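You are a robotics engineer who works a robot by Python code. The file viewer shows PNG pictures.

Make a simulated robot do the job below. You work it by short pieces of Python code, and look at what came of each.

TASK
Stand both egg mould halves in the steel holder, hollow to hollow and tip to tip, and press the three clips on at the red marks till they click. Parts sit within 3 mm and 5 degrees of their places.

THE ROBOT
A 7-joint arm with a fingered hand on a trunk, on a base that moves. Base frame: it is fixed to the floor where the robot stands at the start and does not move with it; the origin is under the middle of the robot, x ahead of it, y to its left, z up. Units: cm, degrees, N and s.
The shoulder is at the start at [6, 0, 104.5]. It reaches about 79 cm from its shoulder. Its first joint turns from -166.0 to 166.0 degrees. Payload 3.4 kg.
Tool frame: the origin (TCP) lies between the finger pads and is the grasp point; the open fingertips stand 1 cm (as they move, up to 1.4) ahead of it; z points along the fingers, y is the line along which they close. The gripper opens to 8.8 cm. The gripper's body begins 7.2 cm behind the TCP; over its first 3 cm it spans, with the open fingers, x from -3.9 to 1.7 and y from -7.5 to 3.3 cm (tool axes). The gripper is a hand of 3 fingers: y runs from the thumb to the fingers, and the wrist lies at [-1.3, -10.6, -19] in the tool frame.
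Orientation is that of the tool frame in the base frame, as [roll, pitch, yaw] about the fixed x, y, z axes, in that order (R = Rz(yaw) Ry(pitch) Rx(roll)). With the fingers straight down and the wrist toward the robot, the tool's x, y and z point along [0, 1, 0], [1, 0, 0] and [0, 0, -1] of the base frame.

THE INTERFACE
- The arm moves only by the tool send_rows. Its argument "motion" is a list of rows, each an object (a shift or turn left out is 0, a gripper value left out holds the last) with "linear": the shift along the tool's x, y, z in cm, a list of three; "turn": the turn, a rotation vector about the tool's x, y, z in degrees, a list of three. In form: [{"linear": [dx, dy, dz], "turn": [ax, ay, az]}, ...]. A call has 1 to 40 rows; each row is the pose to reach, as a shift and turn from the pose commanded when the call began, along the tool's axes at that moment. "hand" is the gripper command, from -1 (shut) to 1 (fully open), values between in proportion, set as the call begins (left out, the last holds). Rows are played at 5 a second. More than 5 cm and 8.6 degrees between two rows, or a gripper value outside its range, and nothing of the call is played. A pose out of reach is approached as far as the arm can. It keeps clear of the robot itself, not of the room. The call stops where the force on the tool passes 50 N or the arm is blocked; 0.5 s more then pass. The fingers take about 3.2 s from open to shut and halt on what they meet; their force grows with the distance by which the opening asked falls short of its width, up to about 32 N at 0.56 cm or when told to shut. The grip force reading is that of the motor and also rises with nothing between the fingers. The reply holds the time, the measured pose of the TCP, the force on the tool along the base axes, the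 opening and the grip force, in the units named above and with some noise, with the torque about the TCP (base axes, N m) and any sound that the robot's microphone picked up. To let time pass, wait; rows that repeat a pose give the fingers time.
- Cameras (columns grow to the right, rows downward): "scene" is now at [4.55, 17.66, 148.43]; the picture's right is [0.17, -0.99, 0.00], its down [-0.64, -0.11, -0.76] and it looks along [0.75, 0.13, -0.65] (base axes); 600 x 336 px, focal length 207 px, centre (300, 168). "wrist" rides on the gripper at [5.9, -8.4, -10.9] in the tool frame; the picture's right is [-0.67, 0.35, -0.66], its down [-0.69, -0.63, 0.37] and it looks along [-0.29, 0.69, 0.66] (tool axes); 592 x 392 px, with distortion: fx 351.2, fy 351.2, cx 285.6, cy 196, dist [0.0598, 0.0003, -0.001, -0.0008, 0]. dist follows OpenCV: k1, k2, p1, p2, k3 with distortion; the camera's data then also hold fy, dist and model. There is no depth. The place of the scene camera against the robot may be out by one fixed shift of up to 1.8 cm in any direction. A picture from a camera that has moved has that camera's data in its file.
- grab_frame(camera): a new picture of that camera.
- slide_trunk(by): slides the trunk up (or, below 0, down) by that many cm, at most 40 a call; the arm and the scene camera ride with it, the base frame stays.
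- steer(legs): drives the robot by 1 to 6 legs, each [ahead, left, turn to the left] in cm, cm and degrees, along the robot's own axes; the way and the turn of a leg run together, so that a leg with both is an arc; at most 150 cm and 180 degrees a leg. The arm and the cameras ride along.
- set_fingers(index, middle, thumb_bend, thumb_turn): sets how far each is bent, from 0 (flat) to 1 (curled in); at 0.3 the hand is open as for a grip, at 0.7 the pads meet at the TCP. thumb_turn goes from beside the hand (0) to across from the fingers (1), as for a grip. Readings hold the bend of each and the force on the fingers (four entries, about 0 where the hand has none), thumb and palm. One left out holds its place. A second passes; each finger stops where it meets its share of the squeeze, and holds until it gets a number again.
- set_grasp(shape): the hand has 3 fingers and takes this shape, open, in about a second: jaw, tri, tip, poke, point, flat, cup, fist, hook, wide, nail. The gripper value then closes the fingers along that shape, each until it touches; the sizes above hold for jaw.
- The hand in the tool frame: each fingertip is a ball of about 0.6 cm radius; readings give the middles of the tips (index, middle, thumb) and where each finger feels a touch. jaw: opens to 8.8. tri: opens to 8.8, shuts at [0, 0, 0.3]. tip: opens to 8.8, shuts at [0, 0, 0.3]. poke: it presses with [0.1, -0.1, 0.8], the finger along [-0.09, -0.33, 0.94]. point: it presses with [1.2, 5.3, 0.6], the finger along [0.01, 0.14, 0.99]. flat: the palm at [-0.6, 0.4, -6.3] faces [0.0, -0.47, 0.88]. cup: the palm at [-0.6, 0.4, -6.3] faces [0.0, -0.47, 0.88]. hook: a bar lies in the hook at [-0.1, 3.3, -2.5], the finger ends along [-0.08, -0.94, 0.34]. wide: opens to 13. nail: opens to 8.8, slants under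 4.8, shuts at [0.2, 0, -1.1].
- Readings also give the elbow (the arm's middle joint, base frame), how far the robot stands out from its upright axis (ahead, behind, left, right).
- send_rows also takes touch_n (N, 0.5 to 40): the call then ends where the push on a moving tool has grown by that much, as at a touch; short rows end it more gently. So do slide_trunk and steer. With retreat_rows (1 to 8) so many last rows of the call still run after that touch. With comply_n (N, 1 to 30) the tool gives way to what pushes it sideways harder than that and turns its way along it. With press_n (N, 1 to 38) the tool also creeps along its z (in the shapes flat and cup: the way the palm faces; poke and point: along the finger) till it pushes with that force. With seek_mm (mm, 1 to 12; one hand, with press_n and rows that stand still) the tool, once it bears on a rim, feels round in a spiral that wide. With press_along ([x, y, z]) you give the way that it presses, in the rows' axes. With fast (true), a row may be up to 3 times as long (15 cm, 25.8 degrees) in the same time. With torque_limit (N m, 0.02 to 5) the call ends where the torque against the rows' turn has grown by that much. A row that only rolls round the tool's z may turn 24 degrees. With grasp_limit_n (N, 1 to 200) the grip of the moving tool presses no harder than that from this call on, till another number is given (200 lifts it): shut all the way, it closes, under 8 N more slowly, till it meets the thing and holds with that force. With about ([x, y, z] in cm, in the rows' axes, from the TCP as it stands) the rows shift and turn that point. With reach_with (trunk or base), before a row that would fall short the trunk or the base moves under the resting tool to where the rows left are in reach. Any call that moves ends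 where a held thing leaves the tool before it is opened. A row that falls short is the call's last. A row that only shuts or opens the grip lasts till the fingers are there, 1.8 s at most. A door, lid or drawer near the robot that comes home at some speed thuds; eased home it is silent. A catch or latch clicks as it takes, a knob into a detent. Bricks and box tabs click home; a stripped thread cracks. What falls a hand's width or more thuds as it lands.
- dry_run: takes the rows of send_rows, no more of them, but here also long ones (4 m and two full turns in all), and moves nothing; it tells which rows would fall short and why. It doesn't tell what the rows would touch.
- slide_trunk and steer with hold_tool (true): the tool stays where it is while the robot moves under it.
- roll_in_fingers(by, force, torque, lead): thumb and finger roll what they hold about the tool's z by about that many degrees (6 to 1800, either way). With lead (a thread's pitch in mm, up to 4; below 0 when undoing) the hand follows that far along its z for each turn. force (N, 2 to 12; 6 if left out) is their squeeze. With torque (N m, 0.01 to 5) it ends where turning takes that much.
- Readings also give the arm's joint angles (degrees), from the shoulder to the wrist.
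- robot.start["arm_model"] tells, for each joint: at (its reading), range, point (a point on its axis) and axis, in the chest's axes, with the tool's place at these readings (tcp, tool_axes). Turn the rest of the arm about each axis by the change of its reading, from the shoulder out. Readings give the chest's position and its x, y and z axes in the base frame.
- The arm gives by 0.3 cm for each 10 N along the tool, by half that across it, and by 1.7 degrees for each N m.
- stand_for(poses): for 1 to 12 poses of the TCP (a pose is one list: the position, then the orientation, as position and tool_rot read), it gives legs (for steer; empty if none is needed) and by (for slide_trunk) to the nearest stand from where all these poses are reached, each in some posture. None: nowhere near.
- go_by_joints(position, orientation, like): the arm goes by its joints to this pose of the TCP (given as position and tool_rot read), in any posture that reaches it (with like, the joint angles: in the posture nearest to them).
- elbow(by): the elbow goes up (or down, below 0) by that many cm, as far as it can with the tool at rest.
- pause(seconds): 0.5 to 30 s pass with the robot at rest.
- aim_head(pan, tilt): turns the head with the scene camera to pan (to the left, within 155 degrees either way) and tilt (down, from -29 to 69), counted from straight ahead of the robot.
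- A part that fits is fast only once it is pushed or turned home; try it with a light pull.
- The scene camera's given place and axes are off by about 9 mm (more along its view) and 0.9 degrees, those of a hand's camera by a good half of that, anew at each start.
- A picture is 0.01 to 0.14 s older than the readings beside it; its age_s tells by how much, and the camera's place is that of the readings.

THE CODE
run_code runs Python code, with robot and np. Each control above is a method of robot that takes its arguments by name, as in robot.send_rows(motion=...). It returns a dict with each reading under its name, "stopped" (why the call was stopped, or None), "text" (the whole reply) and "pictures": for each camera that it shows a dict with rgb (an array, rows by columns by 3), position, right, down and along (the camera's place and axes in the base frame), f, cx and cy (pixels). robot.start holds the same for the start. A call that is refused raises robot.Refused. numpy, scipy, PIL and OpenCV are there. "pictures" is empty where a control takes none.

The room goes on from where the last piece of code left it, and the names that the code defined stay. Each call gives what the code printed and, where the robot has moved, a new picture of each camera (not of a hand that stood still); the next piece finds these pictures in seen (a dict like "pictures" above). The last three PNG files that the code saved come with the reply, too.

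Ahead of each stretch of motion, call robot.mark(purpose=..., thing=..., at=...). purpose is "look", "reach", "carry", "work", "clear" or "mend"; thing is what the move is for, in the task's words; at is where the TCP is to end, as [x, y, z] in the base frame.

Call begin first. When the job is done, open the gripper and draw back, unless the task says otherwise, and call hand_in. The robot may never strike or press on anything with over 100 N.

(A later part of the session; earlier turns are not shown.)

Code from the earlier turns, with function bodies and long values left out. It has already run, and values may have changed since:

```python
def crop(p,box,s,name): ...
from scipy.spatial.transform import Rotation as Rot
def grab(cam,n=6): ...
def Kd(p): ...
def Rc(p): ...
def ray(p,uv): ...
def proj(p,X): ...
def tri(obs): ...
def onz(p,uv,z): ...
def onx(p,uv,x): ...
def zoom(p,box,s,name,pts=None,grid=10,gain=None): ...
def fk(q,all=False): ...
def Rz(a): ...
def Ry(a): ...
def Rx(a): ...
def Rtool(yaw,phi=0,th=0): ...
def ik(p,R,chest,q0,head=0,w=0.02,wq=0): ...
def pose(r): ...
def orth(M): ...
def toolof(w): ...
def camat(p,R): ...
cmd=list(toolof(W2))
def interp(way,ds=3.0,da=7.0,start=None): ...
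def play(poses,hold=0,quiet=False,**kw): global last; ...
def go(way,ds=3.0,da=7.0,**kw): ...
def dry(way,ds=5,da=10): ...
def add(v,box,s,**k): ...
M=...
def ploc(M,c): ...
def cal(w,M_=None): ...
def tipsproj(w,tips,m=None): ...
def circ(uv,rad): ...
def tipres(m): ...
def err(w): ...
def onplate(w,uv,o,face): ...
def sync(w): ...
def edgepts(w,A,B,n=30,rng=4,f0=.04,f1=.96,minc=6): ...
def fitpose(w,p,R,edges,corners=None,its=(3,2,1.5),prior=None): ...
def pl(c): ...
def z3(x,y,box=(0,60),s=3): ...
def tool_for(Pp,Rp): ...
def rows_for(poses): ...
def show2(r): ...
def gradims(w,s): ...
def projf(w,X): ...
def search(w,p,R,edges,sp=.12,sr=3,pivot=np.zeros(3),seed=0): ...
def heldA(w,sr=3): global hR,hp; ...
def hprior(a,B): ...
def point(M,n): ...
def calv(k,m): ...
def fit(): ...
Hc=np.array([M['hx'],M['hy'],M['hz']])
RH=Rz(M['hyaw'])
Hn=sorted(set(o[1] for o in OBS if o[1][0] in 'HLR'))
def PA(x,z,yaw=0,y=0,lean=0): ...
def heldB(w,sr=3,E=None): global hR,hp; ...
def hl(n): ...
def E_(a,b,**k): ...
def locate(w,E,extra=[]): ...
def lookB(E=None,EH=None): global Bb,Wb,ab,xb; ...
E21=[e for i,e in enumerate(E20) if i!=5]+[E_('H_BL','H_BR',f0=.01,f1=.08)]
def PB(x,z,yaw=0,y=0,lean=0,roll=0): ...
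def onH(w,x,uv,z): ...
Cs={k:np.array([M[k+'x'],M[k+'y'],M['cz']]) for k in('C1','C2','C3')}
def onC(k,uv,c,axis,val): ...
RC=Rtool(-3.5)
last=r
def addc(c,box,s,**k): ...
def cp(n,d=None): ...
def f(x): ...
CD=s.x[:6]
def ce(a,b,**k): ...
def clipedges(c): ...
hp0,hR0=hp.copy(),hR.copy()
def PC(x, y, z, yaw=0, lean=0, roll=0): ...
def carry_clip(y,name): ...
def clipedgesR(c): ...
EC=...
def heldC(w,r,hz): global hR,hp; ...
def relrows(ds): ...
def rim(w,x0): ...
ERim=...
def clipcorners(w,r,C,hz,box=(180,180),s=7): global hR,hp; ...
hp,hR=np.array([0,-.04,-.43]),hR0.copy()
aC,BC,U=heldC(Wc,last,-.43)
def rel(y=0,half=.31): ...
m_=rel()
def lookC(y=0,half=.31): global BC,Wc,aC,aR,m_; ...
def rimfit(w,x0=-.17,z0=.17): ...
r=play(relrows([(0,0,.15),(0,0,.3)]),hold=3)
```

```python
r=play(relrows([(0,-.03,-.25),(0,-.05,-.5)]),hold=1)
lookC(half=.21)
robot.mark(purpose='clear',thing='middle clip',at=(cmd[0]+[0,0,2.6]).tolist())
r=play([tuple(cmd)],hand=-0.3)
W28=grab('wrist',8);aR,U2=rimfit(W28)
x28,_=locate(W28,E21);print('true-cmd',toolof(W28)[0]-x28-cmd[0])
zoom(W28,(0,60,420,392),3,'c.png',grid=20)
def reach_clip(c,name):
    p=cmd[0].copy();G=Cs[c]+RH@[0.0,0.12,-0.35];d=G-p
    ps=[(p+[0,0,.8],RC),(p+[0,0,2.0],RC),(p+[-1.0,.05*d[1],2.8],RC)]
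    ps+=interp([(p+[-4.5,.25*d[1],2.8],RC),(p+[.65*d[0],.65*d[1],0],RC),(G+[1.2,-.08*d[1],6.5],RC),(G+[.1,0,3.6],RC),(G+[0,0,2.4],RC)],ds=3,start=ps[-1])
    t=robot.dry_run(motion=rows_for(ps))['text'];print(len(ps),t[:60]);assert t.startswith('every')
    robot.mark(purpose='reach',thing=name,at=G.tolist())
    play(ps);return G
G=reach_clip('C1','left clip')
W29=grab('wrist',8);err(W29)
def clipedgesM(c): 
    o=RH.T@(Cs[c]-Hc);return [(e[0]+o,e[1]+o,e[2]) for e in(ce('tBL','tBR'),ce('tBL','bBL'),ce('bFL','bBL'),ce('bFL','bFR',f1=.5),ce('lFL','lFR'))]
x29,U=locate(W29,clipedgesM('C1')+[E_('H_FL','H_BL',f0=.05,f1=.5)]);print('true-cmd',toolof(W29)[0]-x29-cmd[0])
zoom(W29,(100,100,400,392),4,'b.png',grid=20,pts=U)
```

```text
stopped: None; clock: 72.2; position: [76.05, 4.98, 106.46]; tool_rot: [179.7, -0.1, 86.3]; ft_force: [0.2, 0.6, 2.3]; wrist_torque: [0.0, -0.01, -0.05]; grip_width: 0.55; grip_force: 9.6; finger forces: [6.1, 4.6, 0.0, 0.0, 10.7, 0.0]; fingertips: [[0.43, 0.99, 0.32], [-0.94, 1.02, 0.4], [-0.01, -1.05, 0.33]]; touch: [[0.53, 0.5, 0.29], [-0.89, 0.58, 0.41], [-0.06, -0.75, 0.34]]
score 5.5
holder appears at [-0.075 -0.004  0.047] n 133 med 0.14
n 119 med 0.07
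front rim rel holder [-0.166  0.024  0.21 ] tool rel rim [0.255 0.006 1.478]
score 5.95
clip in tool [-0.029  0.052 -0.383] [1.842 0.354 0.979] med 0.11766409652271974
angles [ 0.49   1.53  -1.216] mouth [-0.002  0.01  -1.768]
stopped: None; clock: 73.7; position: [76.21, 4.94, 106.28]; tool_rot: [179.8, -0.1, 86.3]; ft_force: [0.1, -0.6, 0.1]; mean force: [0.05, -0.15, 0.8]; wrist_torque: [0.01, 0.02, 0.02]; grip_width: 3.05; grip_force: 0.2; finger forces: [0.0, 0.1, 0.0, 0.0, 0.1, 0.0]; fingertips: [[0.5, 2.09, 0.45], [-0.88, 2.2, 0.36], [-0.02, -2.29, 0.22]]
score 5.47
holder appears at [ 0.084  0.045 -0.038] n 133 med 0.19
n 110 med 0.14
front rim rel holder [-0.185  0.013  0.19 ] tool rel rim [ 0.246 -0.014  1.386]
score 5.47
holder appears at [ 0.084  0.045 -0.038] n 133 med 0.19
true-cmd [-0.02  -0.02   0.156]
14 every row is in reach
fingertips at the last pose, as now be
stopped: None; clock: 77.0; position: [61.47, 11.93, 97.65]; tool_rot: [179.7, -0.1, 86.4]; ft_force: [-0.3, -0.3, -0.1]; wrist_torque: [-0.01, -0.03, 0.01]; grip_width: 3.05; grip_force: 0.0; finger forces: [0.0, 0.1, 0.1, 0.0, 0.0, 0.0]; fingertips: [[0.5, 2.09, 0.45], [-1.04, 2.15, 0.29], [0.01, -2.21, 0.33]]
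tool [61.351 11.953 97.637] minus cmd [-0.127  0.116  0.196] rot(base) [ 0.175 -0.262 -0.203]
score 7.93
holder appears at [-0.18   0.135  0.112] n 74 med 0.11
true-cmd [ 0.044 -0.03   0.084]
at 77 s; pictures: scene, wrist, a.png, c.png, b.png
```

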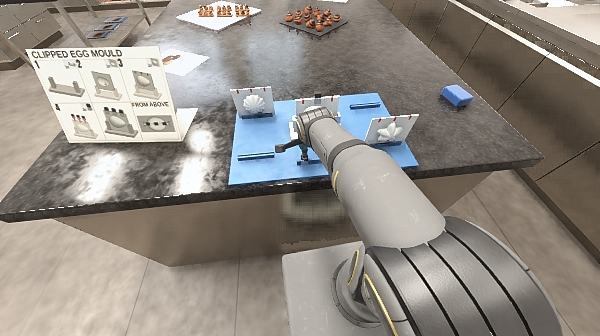

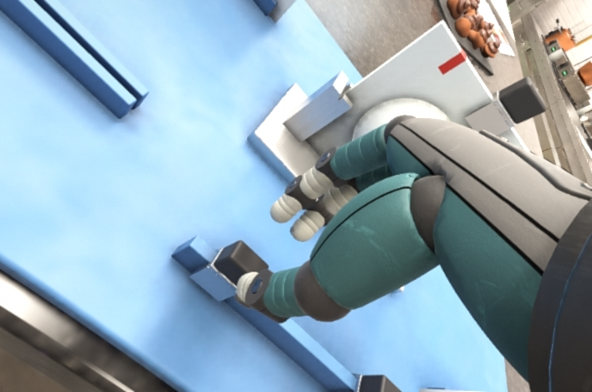

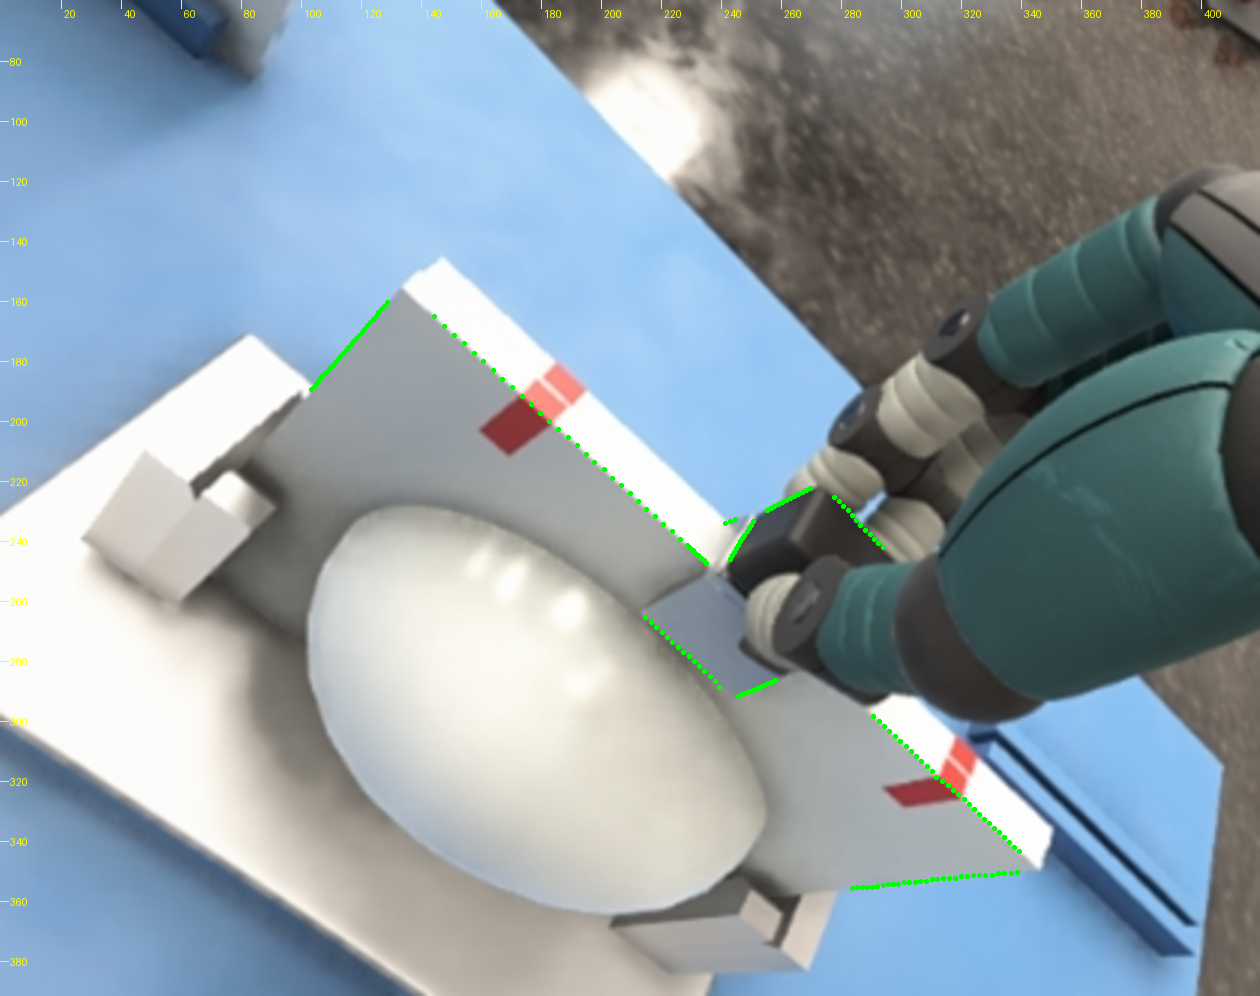

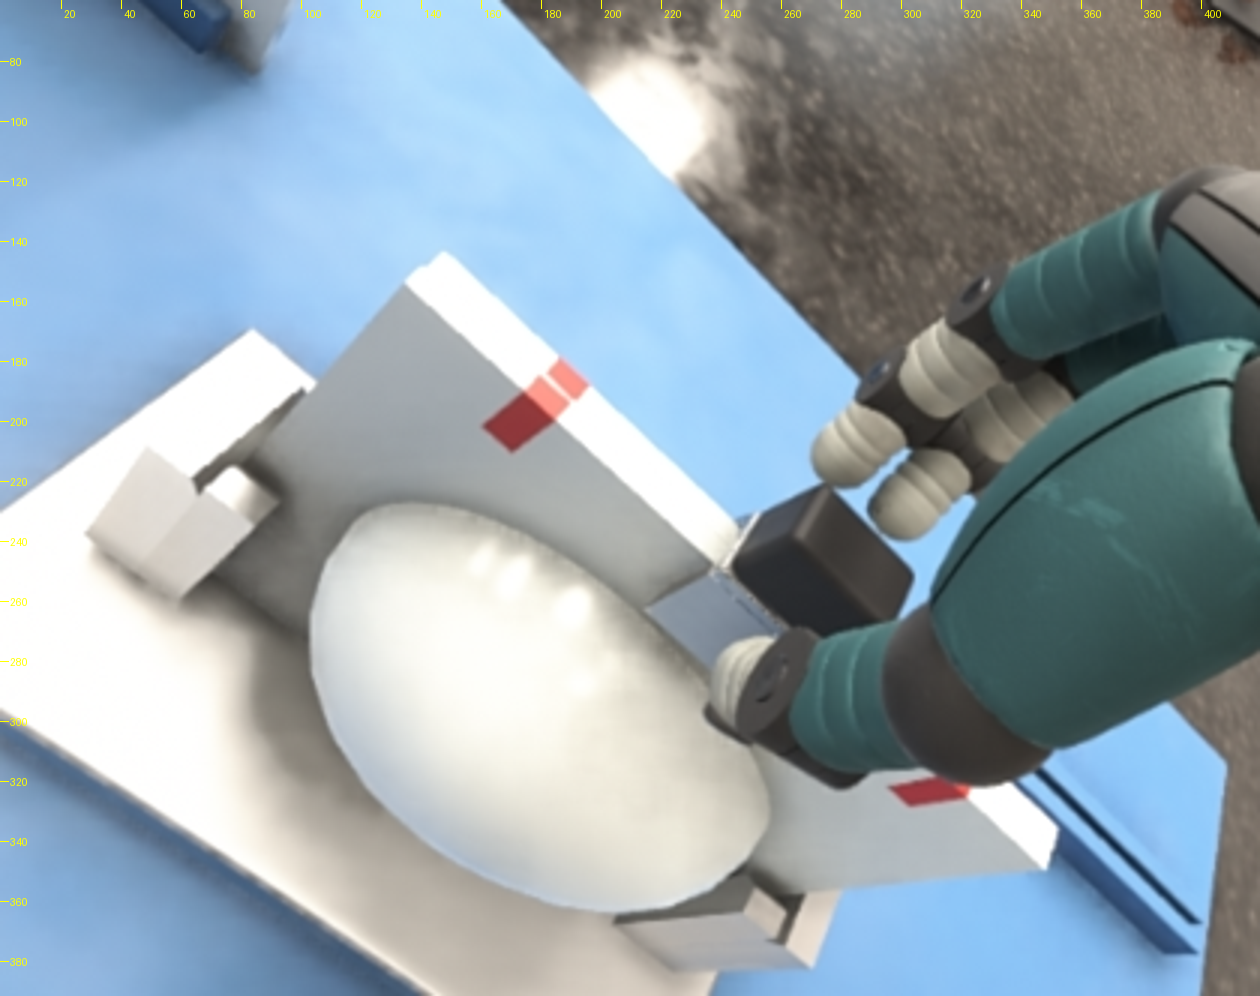

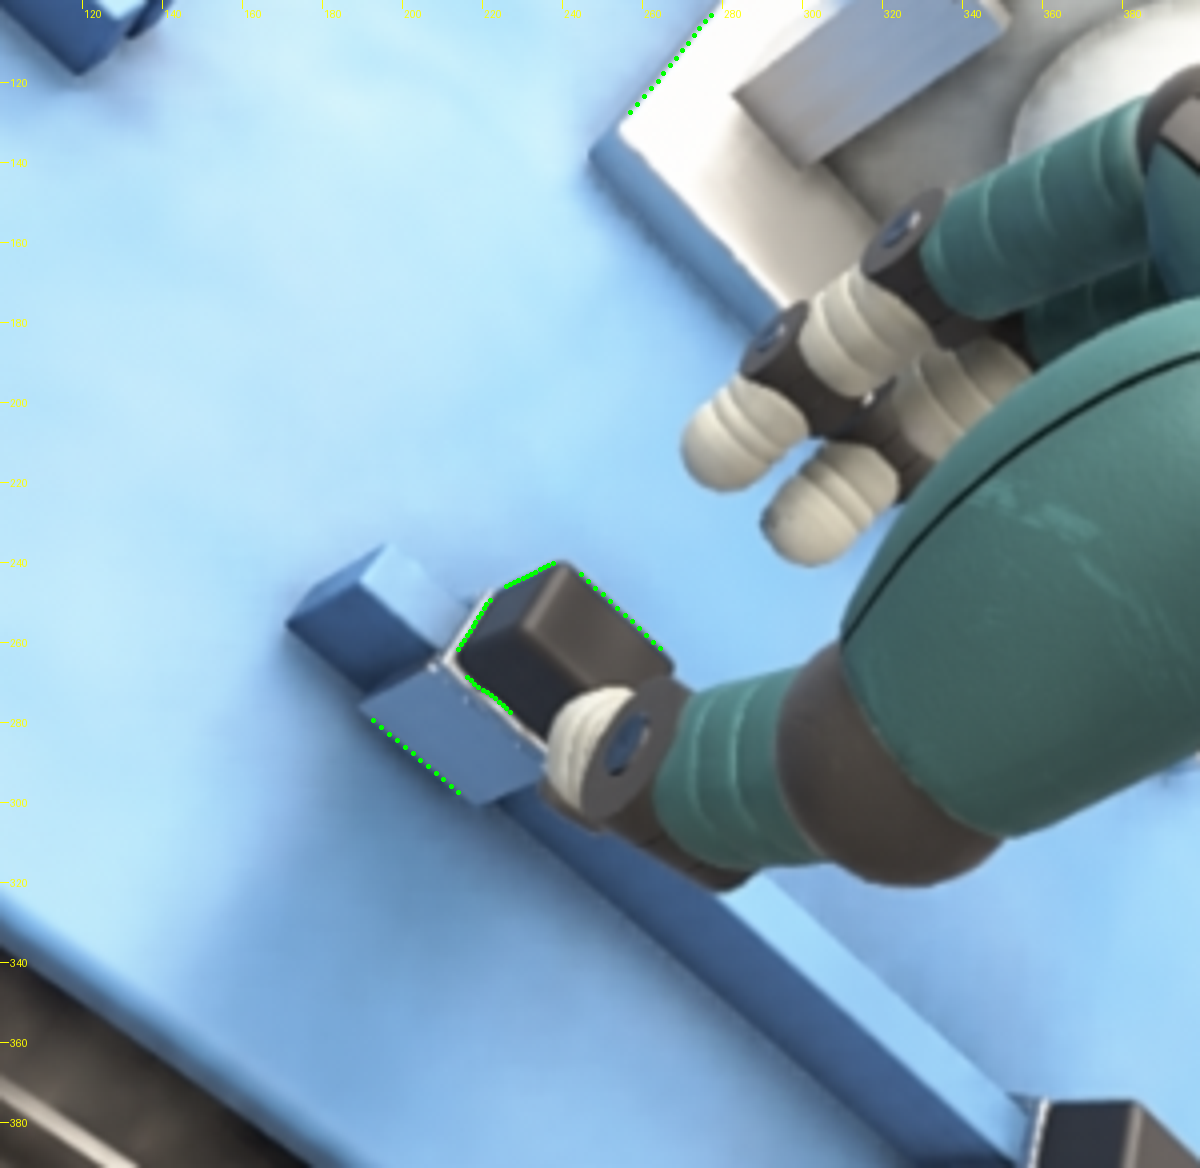

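```python
def PC(x,y,z,yaw=0,lean=0,roll=0):
    Rp=RH@Rz(yaw)@Ry(lean)@Rx(roll)
    return tool_for(Hc+RH@[x-.12,y,M['h']+.15+z]+Rp@[0,0,CD[5]],Rp)
def take_clip(c,G):
    global hp,hR
    play([(G+[0,0,d],RC) for d in(1.4,.6,.15,0)])
    r=play([(G,RC)],hand=-1,grasp_limit_n=10,hold=1)
    hp,hR=RC.T@(Cs[c]-G),hR0.copy()
    w=grab('wrist',8);a,B,U=heldC(w,r,-.4)
    zoom(w,(180,180,330,330),7,'c.png',pts=U)
    return r
cmd[0]=cmd[0]+[0.03,-0.02,0.05]
r=take_clip('C1',G)
ff=r['finger forces']
if ff[0]>2 and ff[1]>2 and r['grip_width']>.3:
    hR=hR0.copy()
    r=carry_clip(M['ms'],'left clip')
    E21full=E21
    Wc=grab('wrist',10)
    zoom(Wc,(0,60,480,392),3,'a.png',grid=20,pts=proj(cal(Wc),[point(M,n) for n in Hn]))
    zoom(Wc,(180,180,330,330),7,'b.png')
```

```text
stopped: None; clock: 78.1; position: [61.31, 12.07, 94.96]; tool_rot: [179.8, -0.1, 86.4]; ft_force: [0.5, 0.5, 0.1]; wrist_torque: [-0.02, -0.01, -0.03]; grip_width: 3.05; grip_force: 0.2; finger forces: [0.0, 0.0, 0.1, 0.1, 0.0, 0.0]; fingertips: [[0.5, 2.09, 0.45], [-1.04, 2.15, 0.29], [0.01, -2.21, 0.33]]
stopped: None; clock: 79.8; position: [61.4, 12.06, 95.06]; tool_rot: [179.8, 0.0, 86.3]; ft_force: [2.6, 0.4, 0.3]; mean force: [1.3, 0.04, 0.12]; wrist_torque: [0.02, -0.04, -0.02]; grip_width: 0.79; grip_force: 10.2; finger forces: [8.0, 2.8, 0.0, 0.0, 8.3, 0.0]; fingertips: [[0.41, 0.88, 0.46], [-0.89, 1.01, 0.24], [0.04, -1.12, 0.16]]; touch: [[0.44, 0.62, 0.45], [-0.95, 0.6, 0.3], [0.03, -0.69, 0.26]]
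score 5.98
clip in tool [-0.25  -0.082 -0.36 ] [-1.831  1.176 -2.464] med 0.2836052574441537
14 every row is in reach
fingertips at the last pose, as now be
stopped: None; clock: 83.0; position: [76.32, 9.7, 109.12]; tool_rot: [179.8, -0.3, 86.4]; ft_force: [0.3, 0.2, 0.1]; wrist_torque: [0.01, -0.03, -0.02]; grip_width: 0.77; grip_force: 10.0; finger forces: [7.1, 2.4, 0.0, 0.0, 9.5, 0.0]; fingertips: [[0.41, 0.88, 0.46], [-0.89, 1.01, 0.24], [0.12, -1.25, 0.2]]; touch: [[0.44, 0.49, 0.4], [-0.9, 0.5, 0.25], [0.03, -0.89, 0.26]]
at 83 s; pictures: scene, wrist, c.png, a.png, b.png
```

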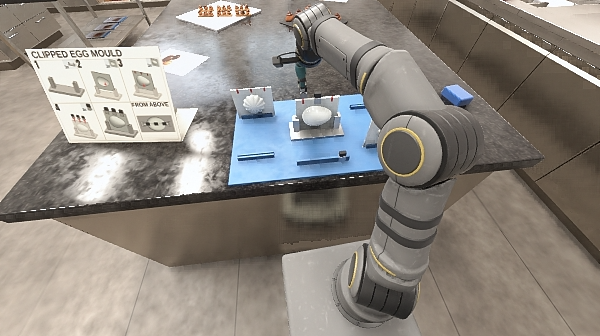

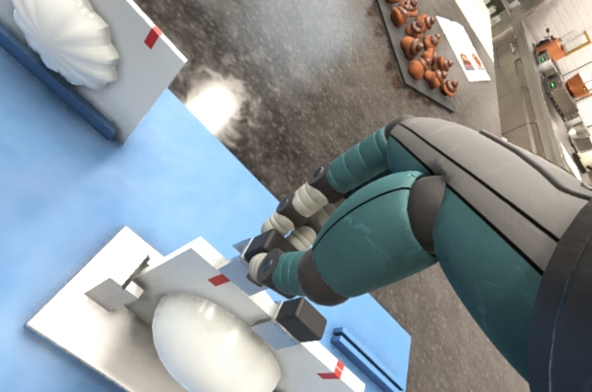

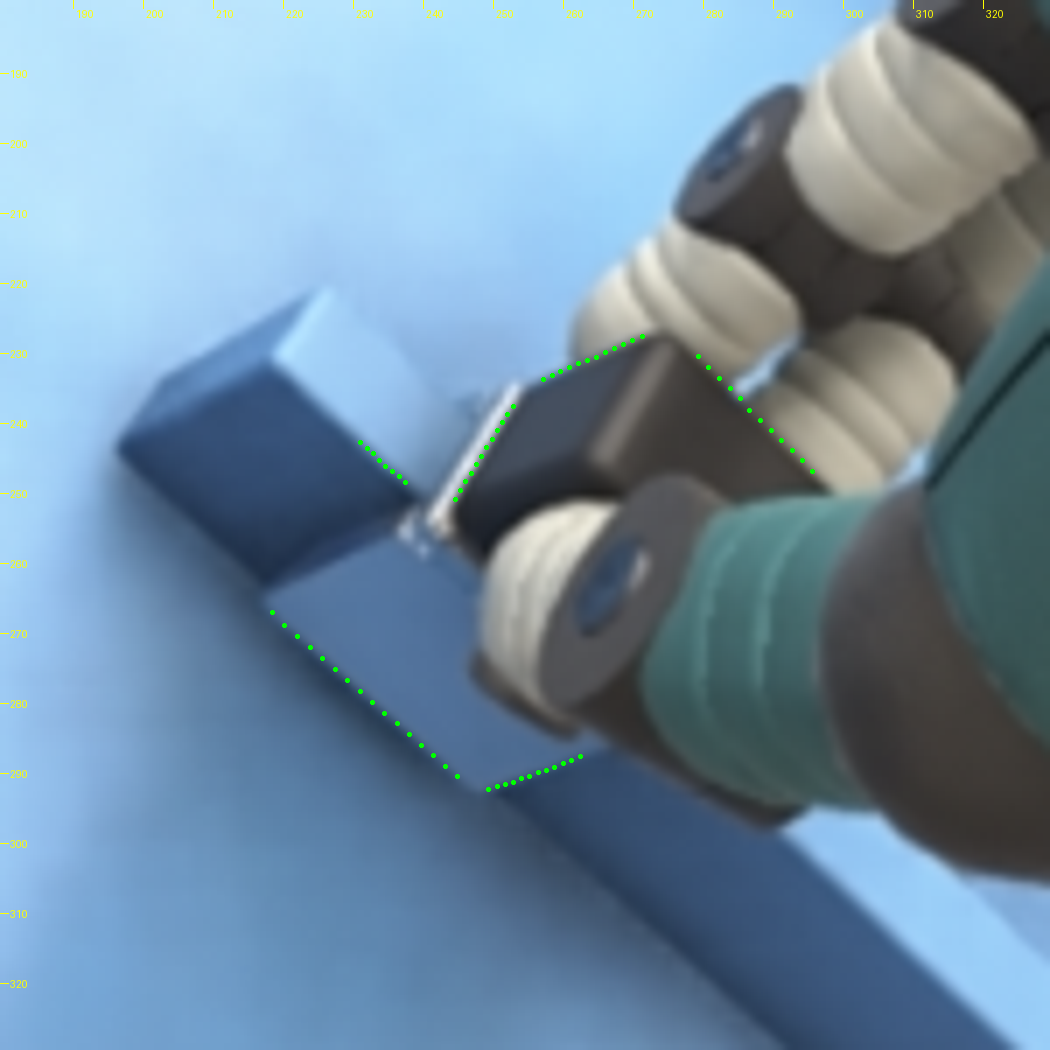

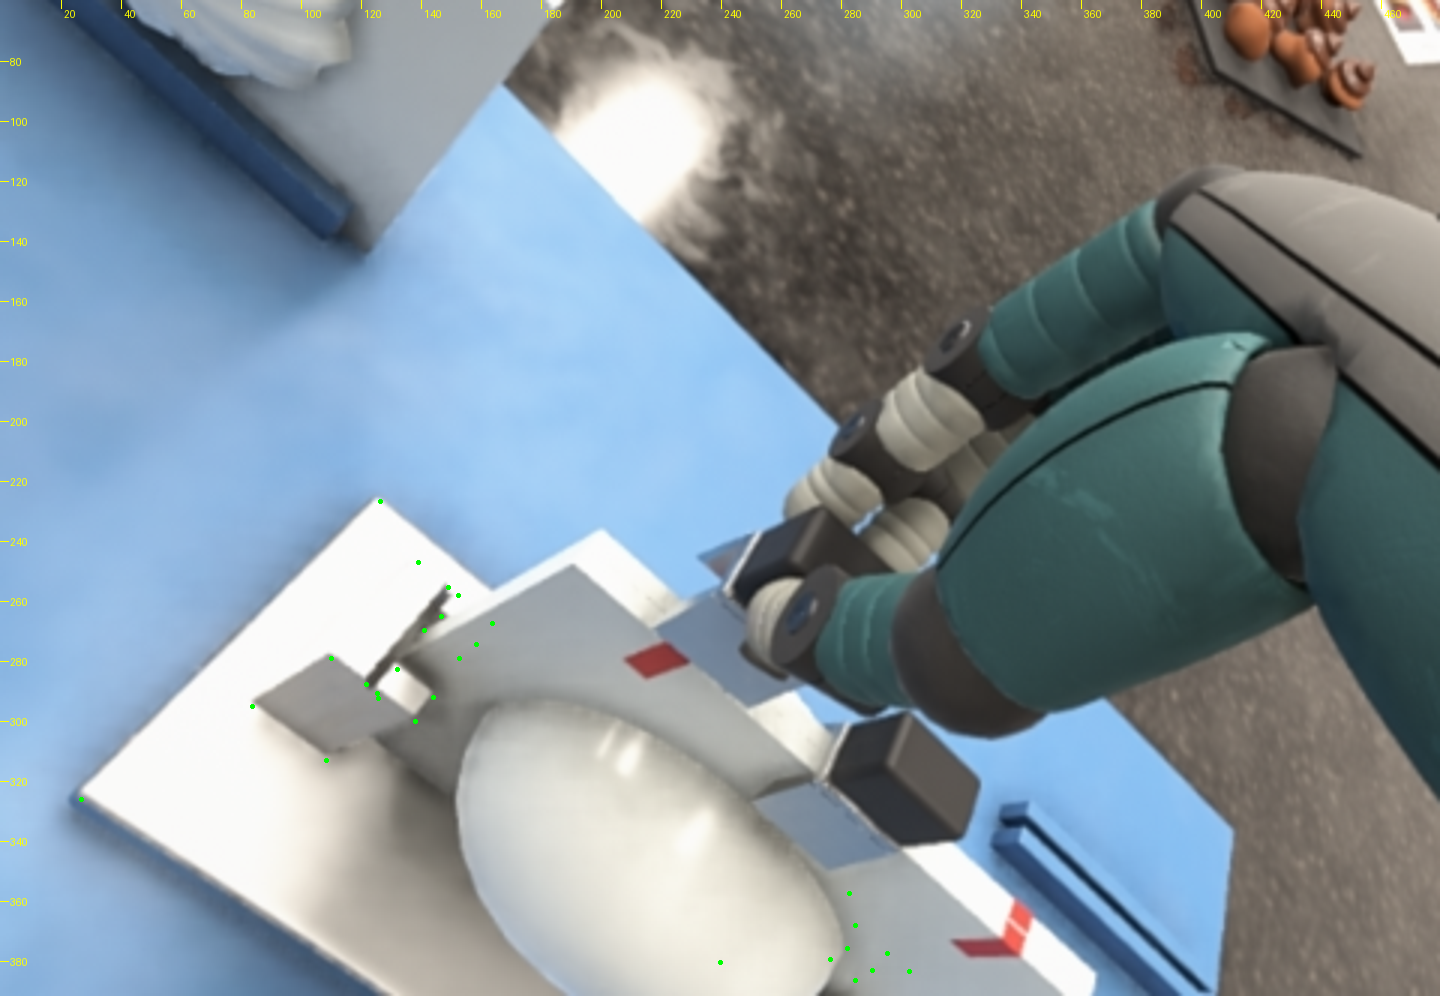

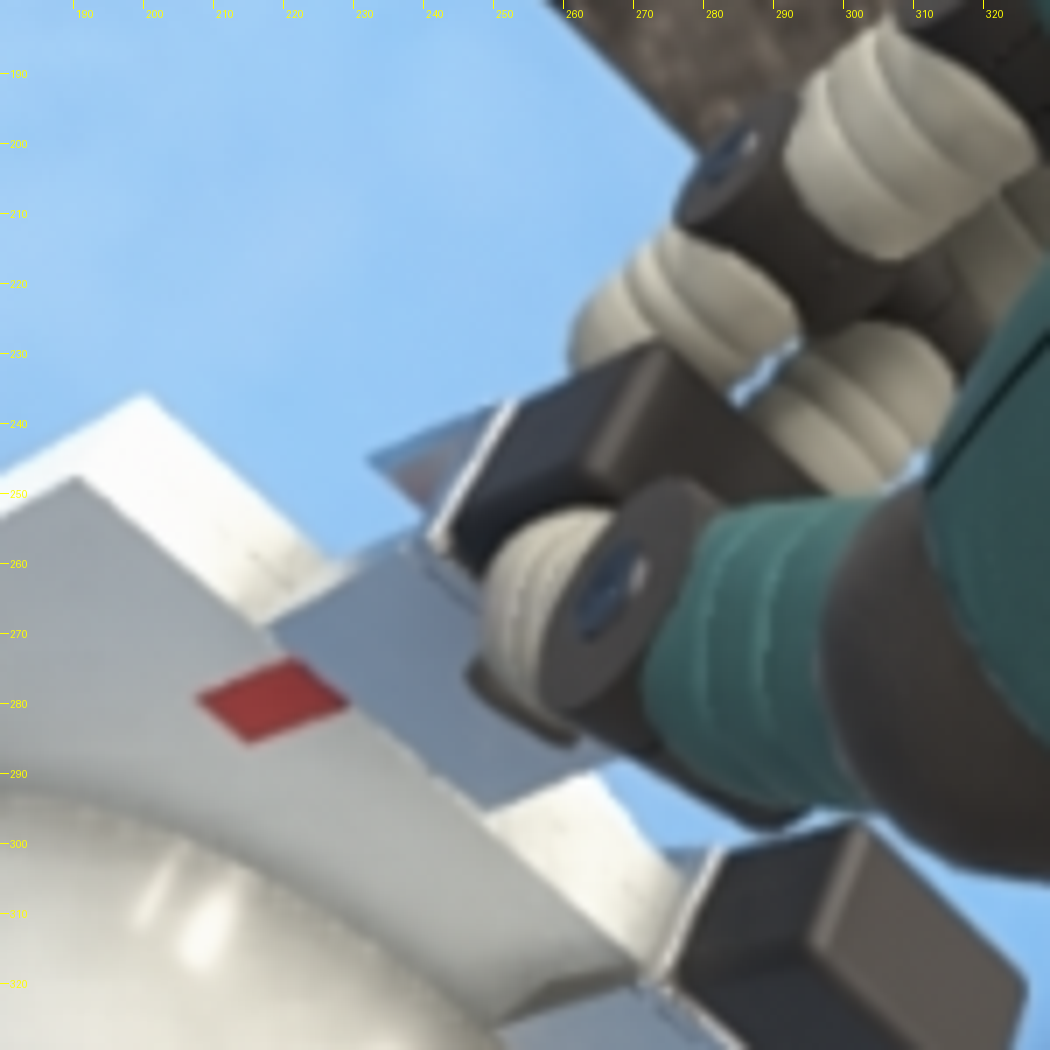

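```python
def markedges(y): return [(np.array([-.21,y+s*.31,-.15]),np.array([-.21,y+s*.31,-1.05]),dict(n=12)) for s in(-1,1)]
ERimL=[(pl('tlf'),pl('trf'),dict(f0=.01,f1=.07,n=12)),(pl('tlf'),pl('trf'),dict(f0=.3,f1=.4,n=12)),(pl('tlf'),pl('trf'),dict(f0=.64,f1=.95)),(pl('tlf'),pl('blf'),dict(f1=.4))]+markedges(-M['ms'])
EHL=[E_('L_FOT','L_FOB'),E_('L_FIT','L_FIB'),E_('L_FOT','L_FpmT'),E_('L_FOB','L_FIB'),E_('L_FpmT','L_BpmT'),E_('H_FL','H_BL'),E_('H_FL','H_FR',f0=.02,f1=.4),E_('H_BL','H_BR',f0=.01,f1=.12)]
def rimfit2(w,ER_,EH_):
    x,UH=locate(w,EH_)
    a,B,U=fitpose(cal(w),Hc+x+RH@[-.17,0.0,M['h']+.15],RH,ER_,its=(3,2,1.5),prior=lambda a,B:Rot.from_matrix(B@RH.T).as_rotvec(degrees=True)/.02)
    print('front rim rel holder',RH.T@(a-Hc-x)-[0,0,M['h']],'tool rel rim',RH.T@(toolof(w)[0]-a));return a,np.r_[U,UH]
def lookC2(y,ER_,EH_,new=True):
    global Wc,aC,BC,aR,m_
    if new: Wc=grab('wrist',10)
    aR,U2=rimfit2(Wc,ER_,EH_)
    aC,BC,U=heldC(Wc,last,hp[2]);m_=rel(y,.21)
    print('top',RH.T@(aC-aR)-[.21,y,0])
    zoom(Wc,(0,60,420,392),3,'a.png',grid=20,pts=np.r_[U,U2])
    zoom(Wc,(180,180,330,330),7,'b.png')
lookC2(M['ms'],ERimL,EHL,False)
```

```text
score 7.33
holder appears at [ 0.105  0.092 -0.122] n 109 med 0.19
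n 104 med 0.07
front rim rel holder [-0.213  0.022  0.341] tool rel rim [0.183 4.785 4.166]
score 6.63
clip in tool [-0.245 -0.121 -0.34 ] [-1.106 -1.7   -1.555] med 0.21761024198961643
angles [-1.581 -1.123  1.312] mouth [-0.076 -0.144  0.878]
top [-0.149 -0.045  4.505]
at 83 s; pictures: a.png, b.png
```

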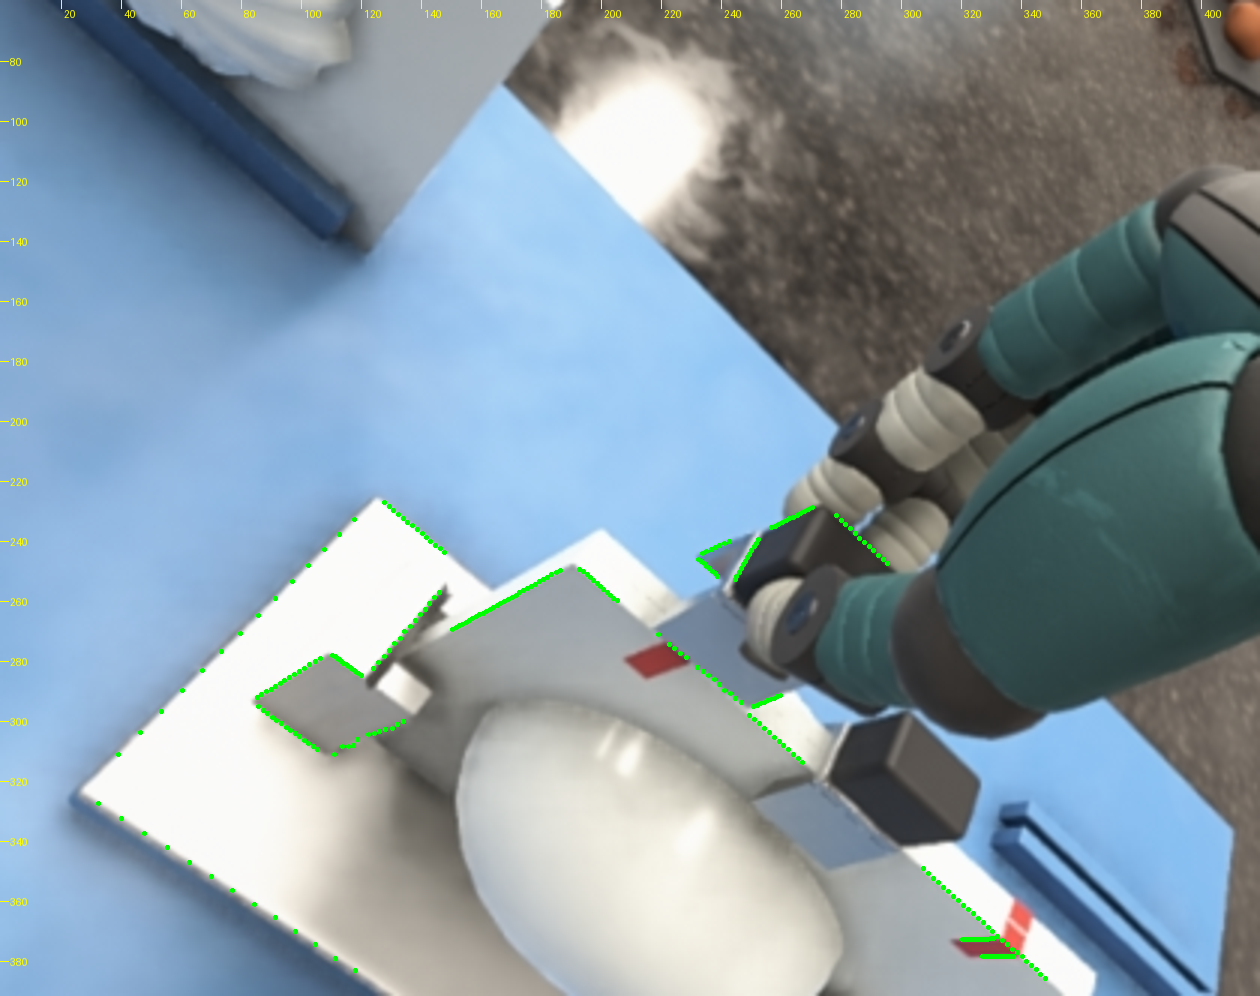

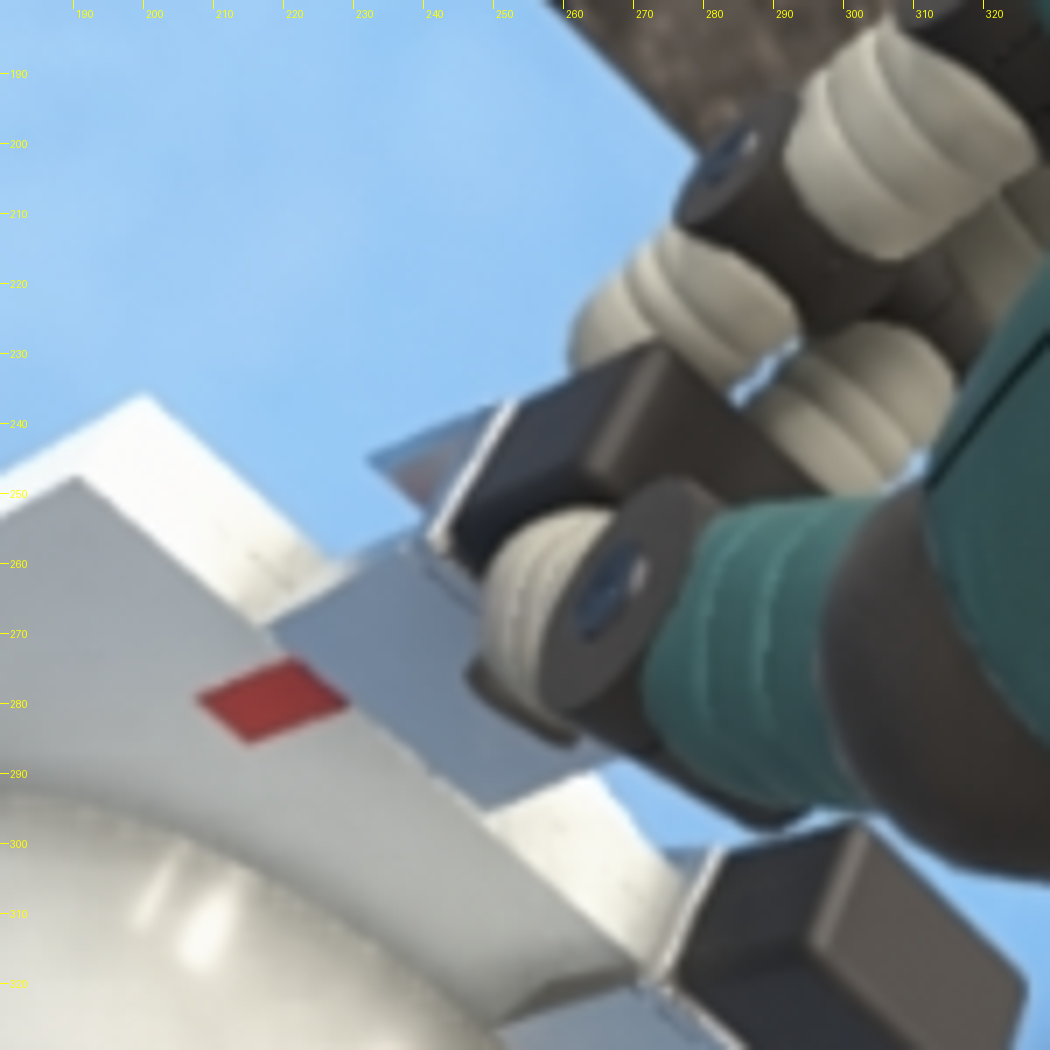

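```python
robot.mark(purpose='work',thing='left clip',at=(cmd[0]+[0.1,0.1,-2.7]).tolist())
r=play(relrows([(.1,.1,-d) for d in(.3,.65,1.0,1.3,1.6)]),touch_n=4)
lookC2(M['ms'],ERimL,EHL)
```

```text
stopped: None; clock: 84.6; position: [76.59, 9.79, 107.49]; tool_rot: [179.7, -0.2, 86.4]; ft_force: [-0.2, 0.7, -0.3]; wrist_torque: [-0.02, 0.0, -0.03]; grip_width: 0.77; grip_force: 9.9; finger forces: [6.9, 2.5, 0.0, 0.0, 9.5, 0.0]; fingertips: [[0.41, 0.88, 0.46], [-0.89, 1.01, 0.24], [0.12, -1.25, 0.2]]; touch: [[0.36, 0.49, 0.4], [-0.92, 0.51, 0.24], [-0.01, -0.84, 0.17]]
score 7.27
holder appears at [ 0.023  0.088 -0.011] n 108 med 0.15
n 102 med 0.11
front rim rel holder [-0.117  0.002  0.286] tool rel rim [0.27  4.915 2.535]
score 5.68
clip in tool [-0.23  -0.142 -0.341] [-1.913 -2.552  2.054] med 0.33329955277789286
angles [-2.315 -2.132 -2.288] mouth [ 0.044 -0.052 -0.75 ]
top [-0.085  0.099  2.874]
at 85 s; pictures: scene, wrist, a.png, b.png
```

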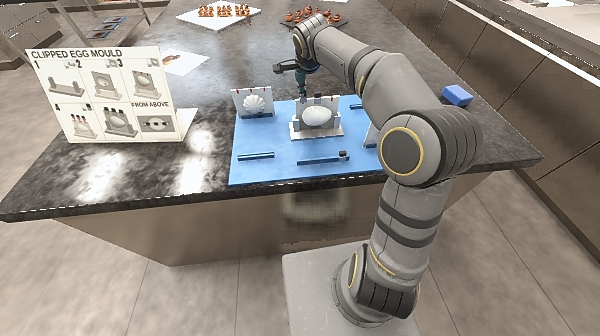

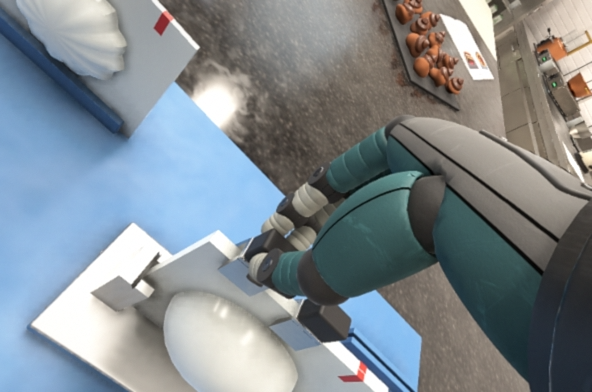

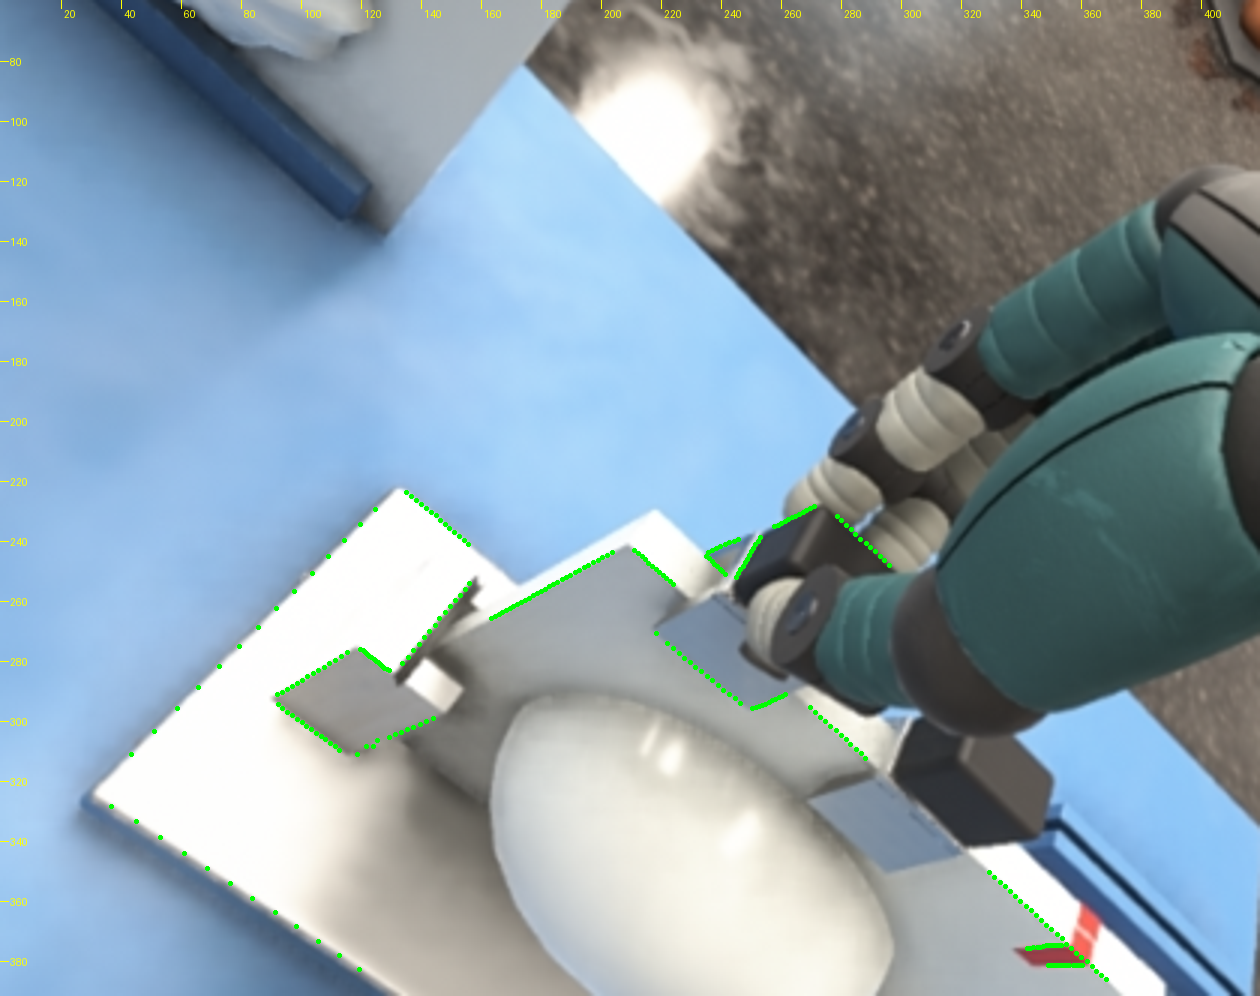

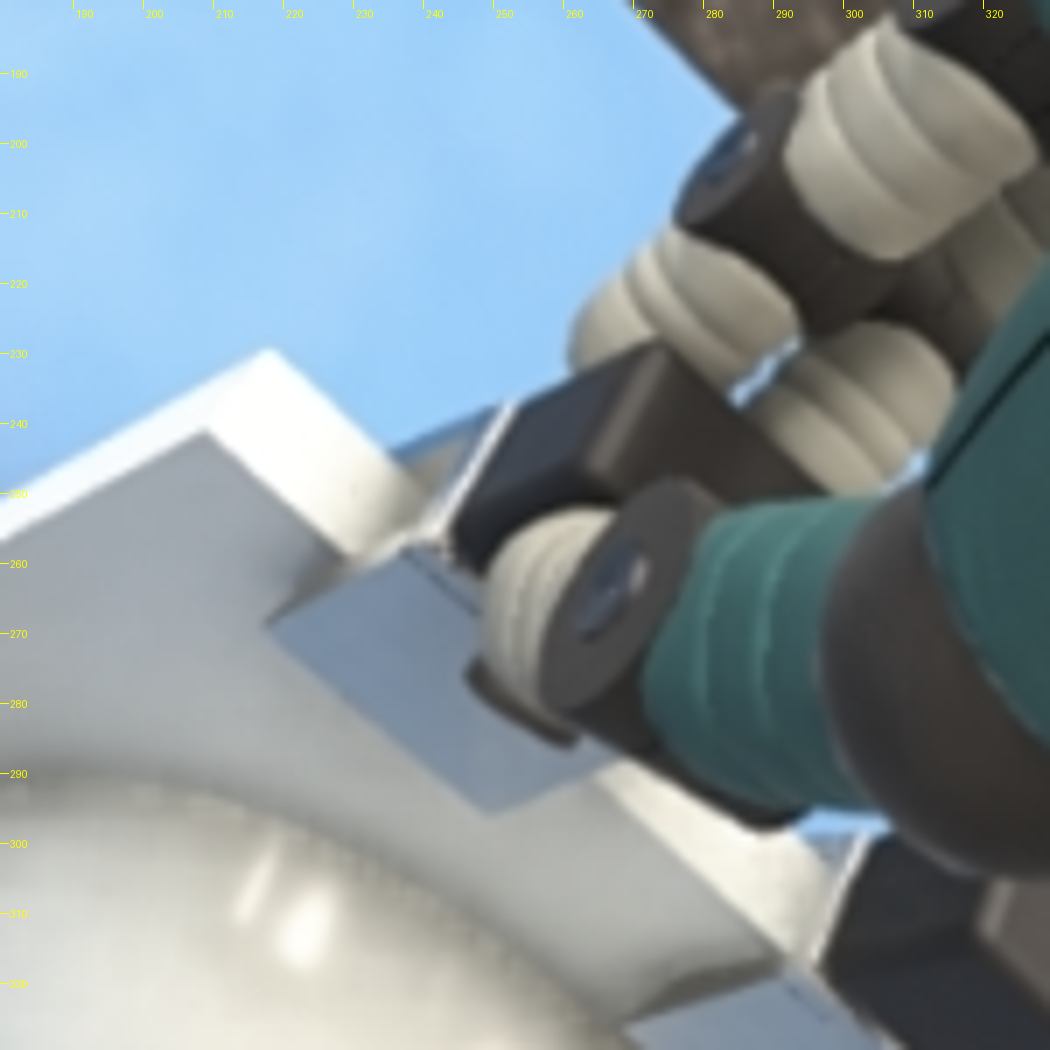

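```python
r=play(relrows([(-.03,-.03,-d) for d in(.25,.5,.7,.9,1.1,1.25,1.4,1.55)]),touch_n=15,grasp_limit_n=14,hold=1)
EC_all=EC;EC=EC_all[:5]
lookC2(M['ms'],ERimL,EHL)
```

```text
stopped: None; clock: 86.7; position: [76.43, 9.82, 106.56]; tool_rot: [179.5, -0.1, 86.3]; ft_force: [0.5, -0.2, 10.5]; wrist_torque: [0.04, 0.02, -0.04]; grip_width: 0.8; grip_force: 14.0; finger forces: [10.0, 4.7, 0.0, 0.0, 14.6, 0.1]; fingertips: [[0.64, 0.87, 0.4], [-0.89, 1.01, 0.24], [-0.01, -1.08, 0.22]]; touch: [[0.55, 0.53, 0.36], [-0.92, 0.67, 0.31], [-0.07, -0.7, 0.21]]
  EXTRA heard snap
score 7.45
holder appears at [ 0.121  0.026 -0.005] n 110 med 0.16
n 99 med 0.1
front rim rel holder [-0.202  0.035  0.329] tool rel rim [0.269 4.814 1.482]
score 5.89
clip in tool [-0.247  0.019 -0.388] [ 1.375  0.605 -2.01 ] med 0.16024900235256204
angles [0.801 0.866 1.719] mouth [ 0.016  0.03  -1.76 ]
top [ 0.073 -0.019  1.869]
at 87 s; pictures: scene, wrist, a.png, b.png
```

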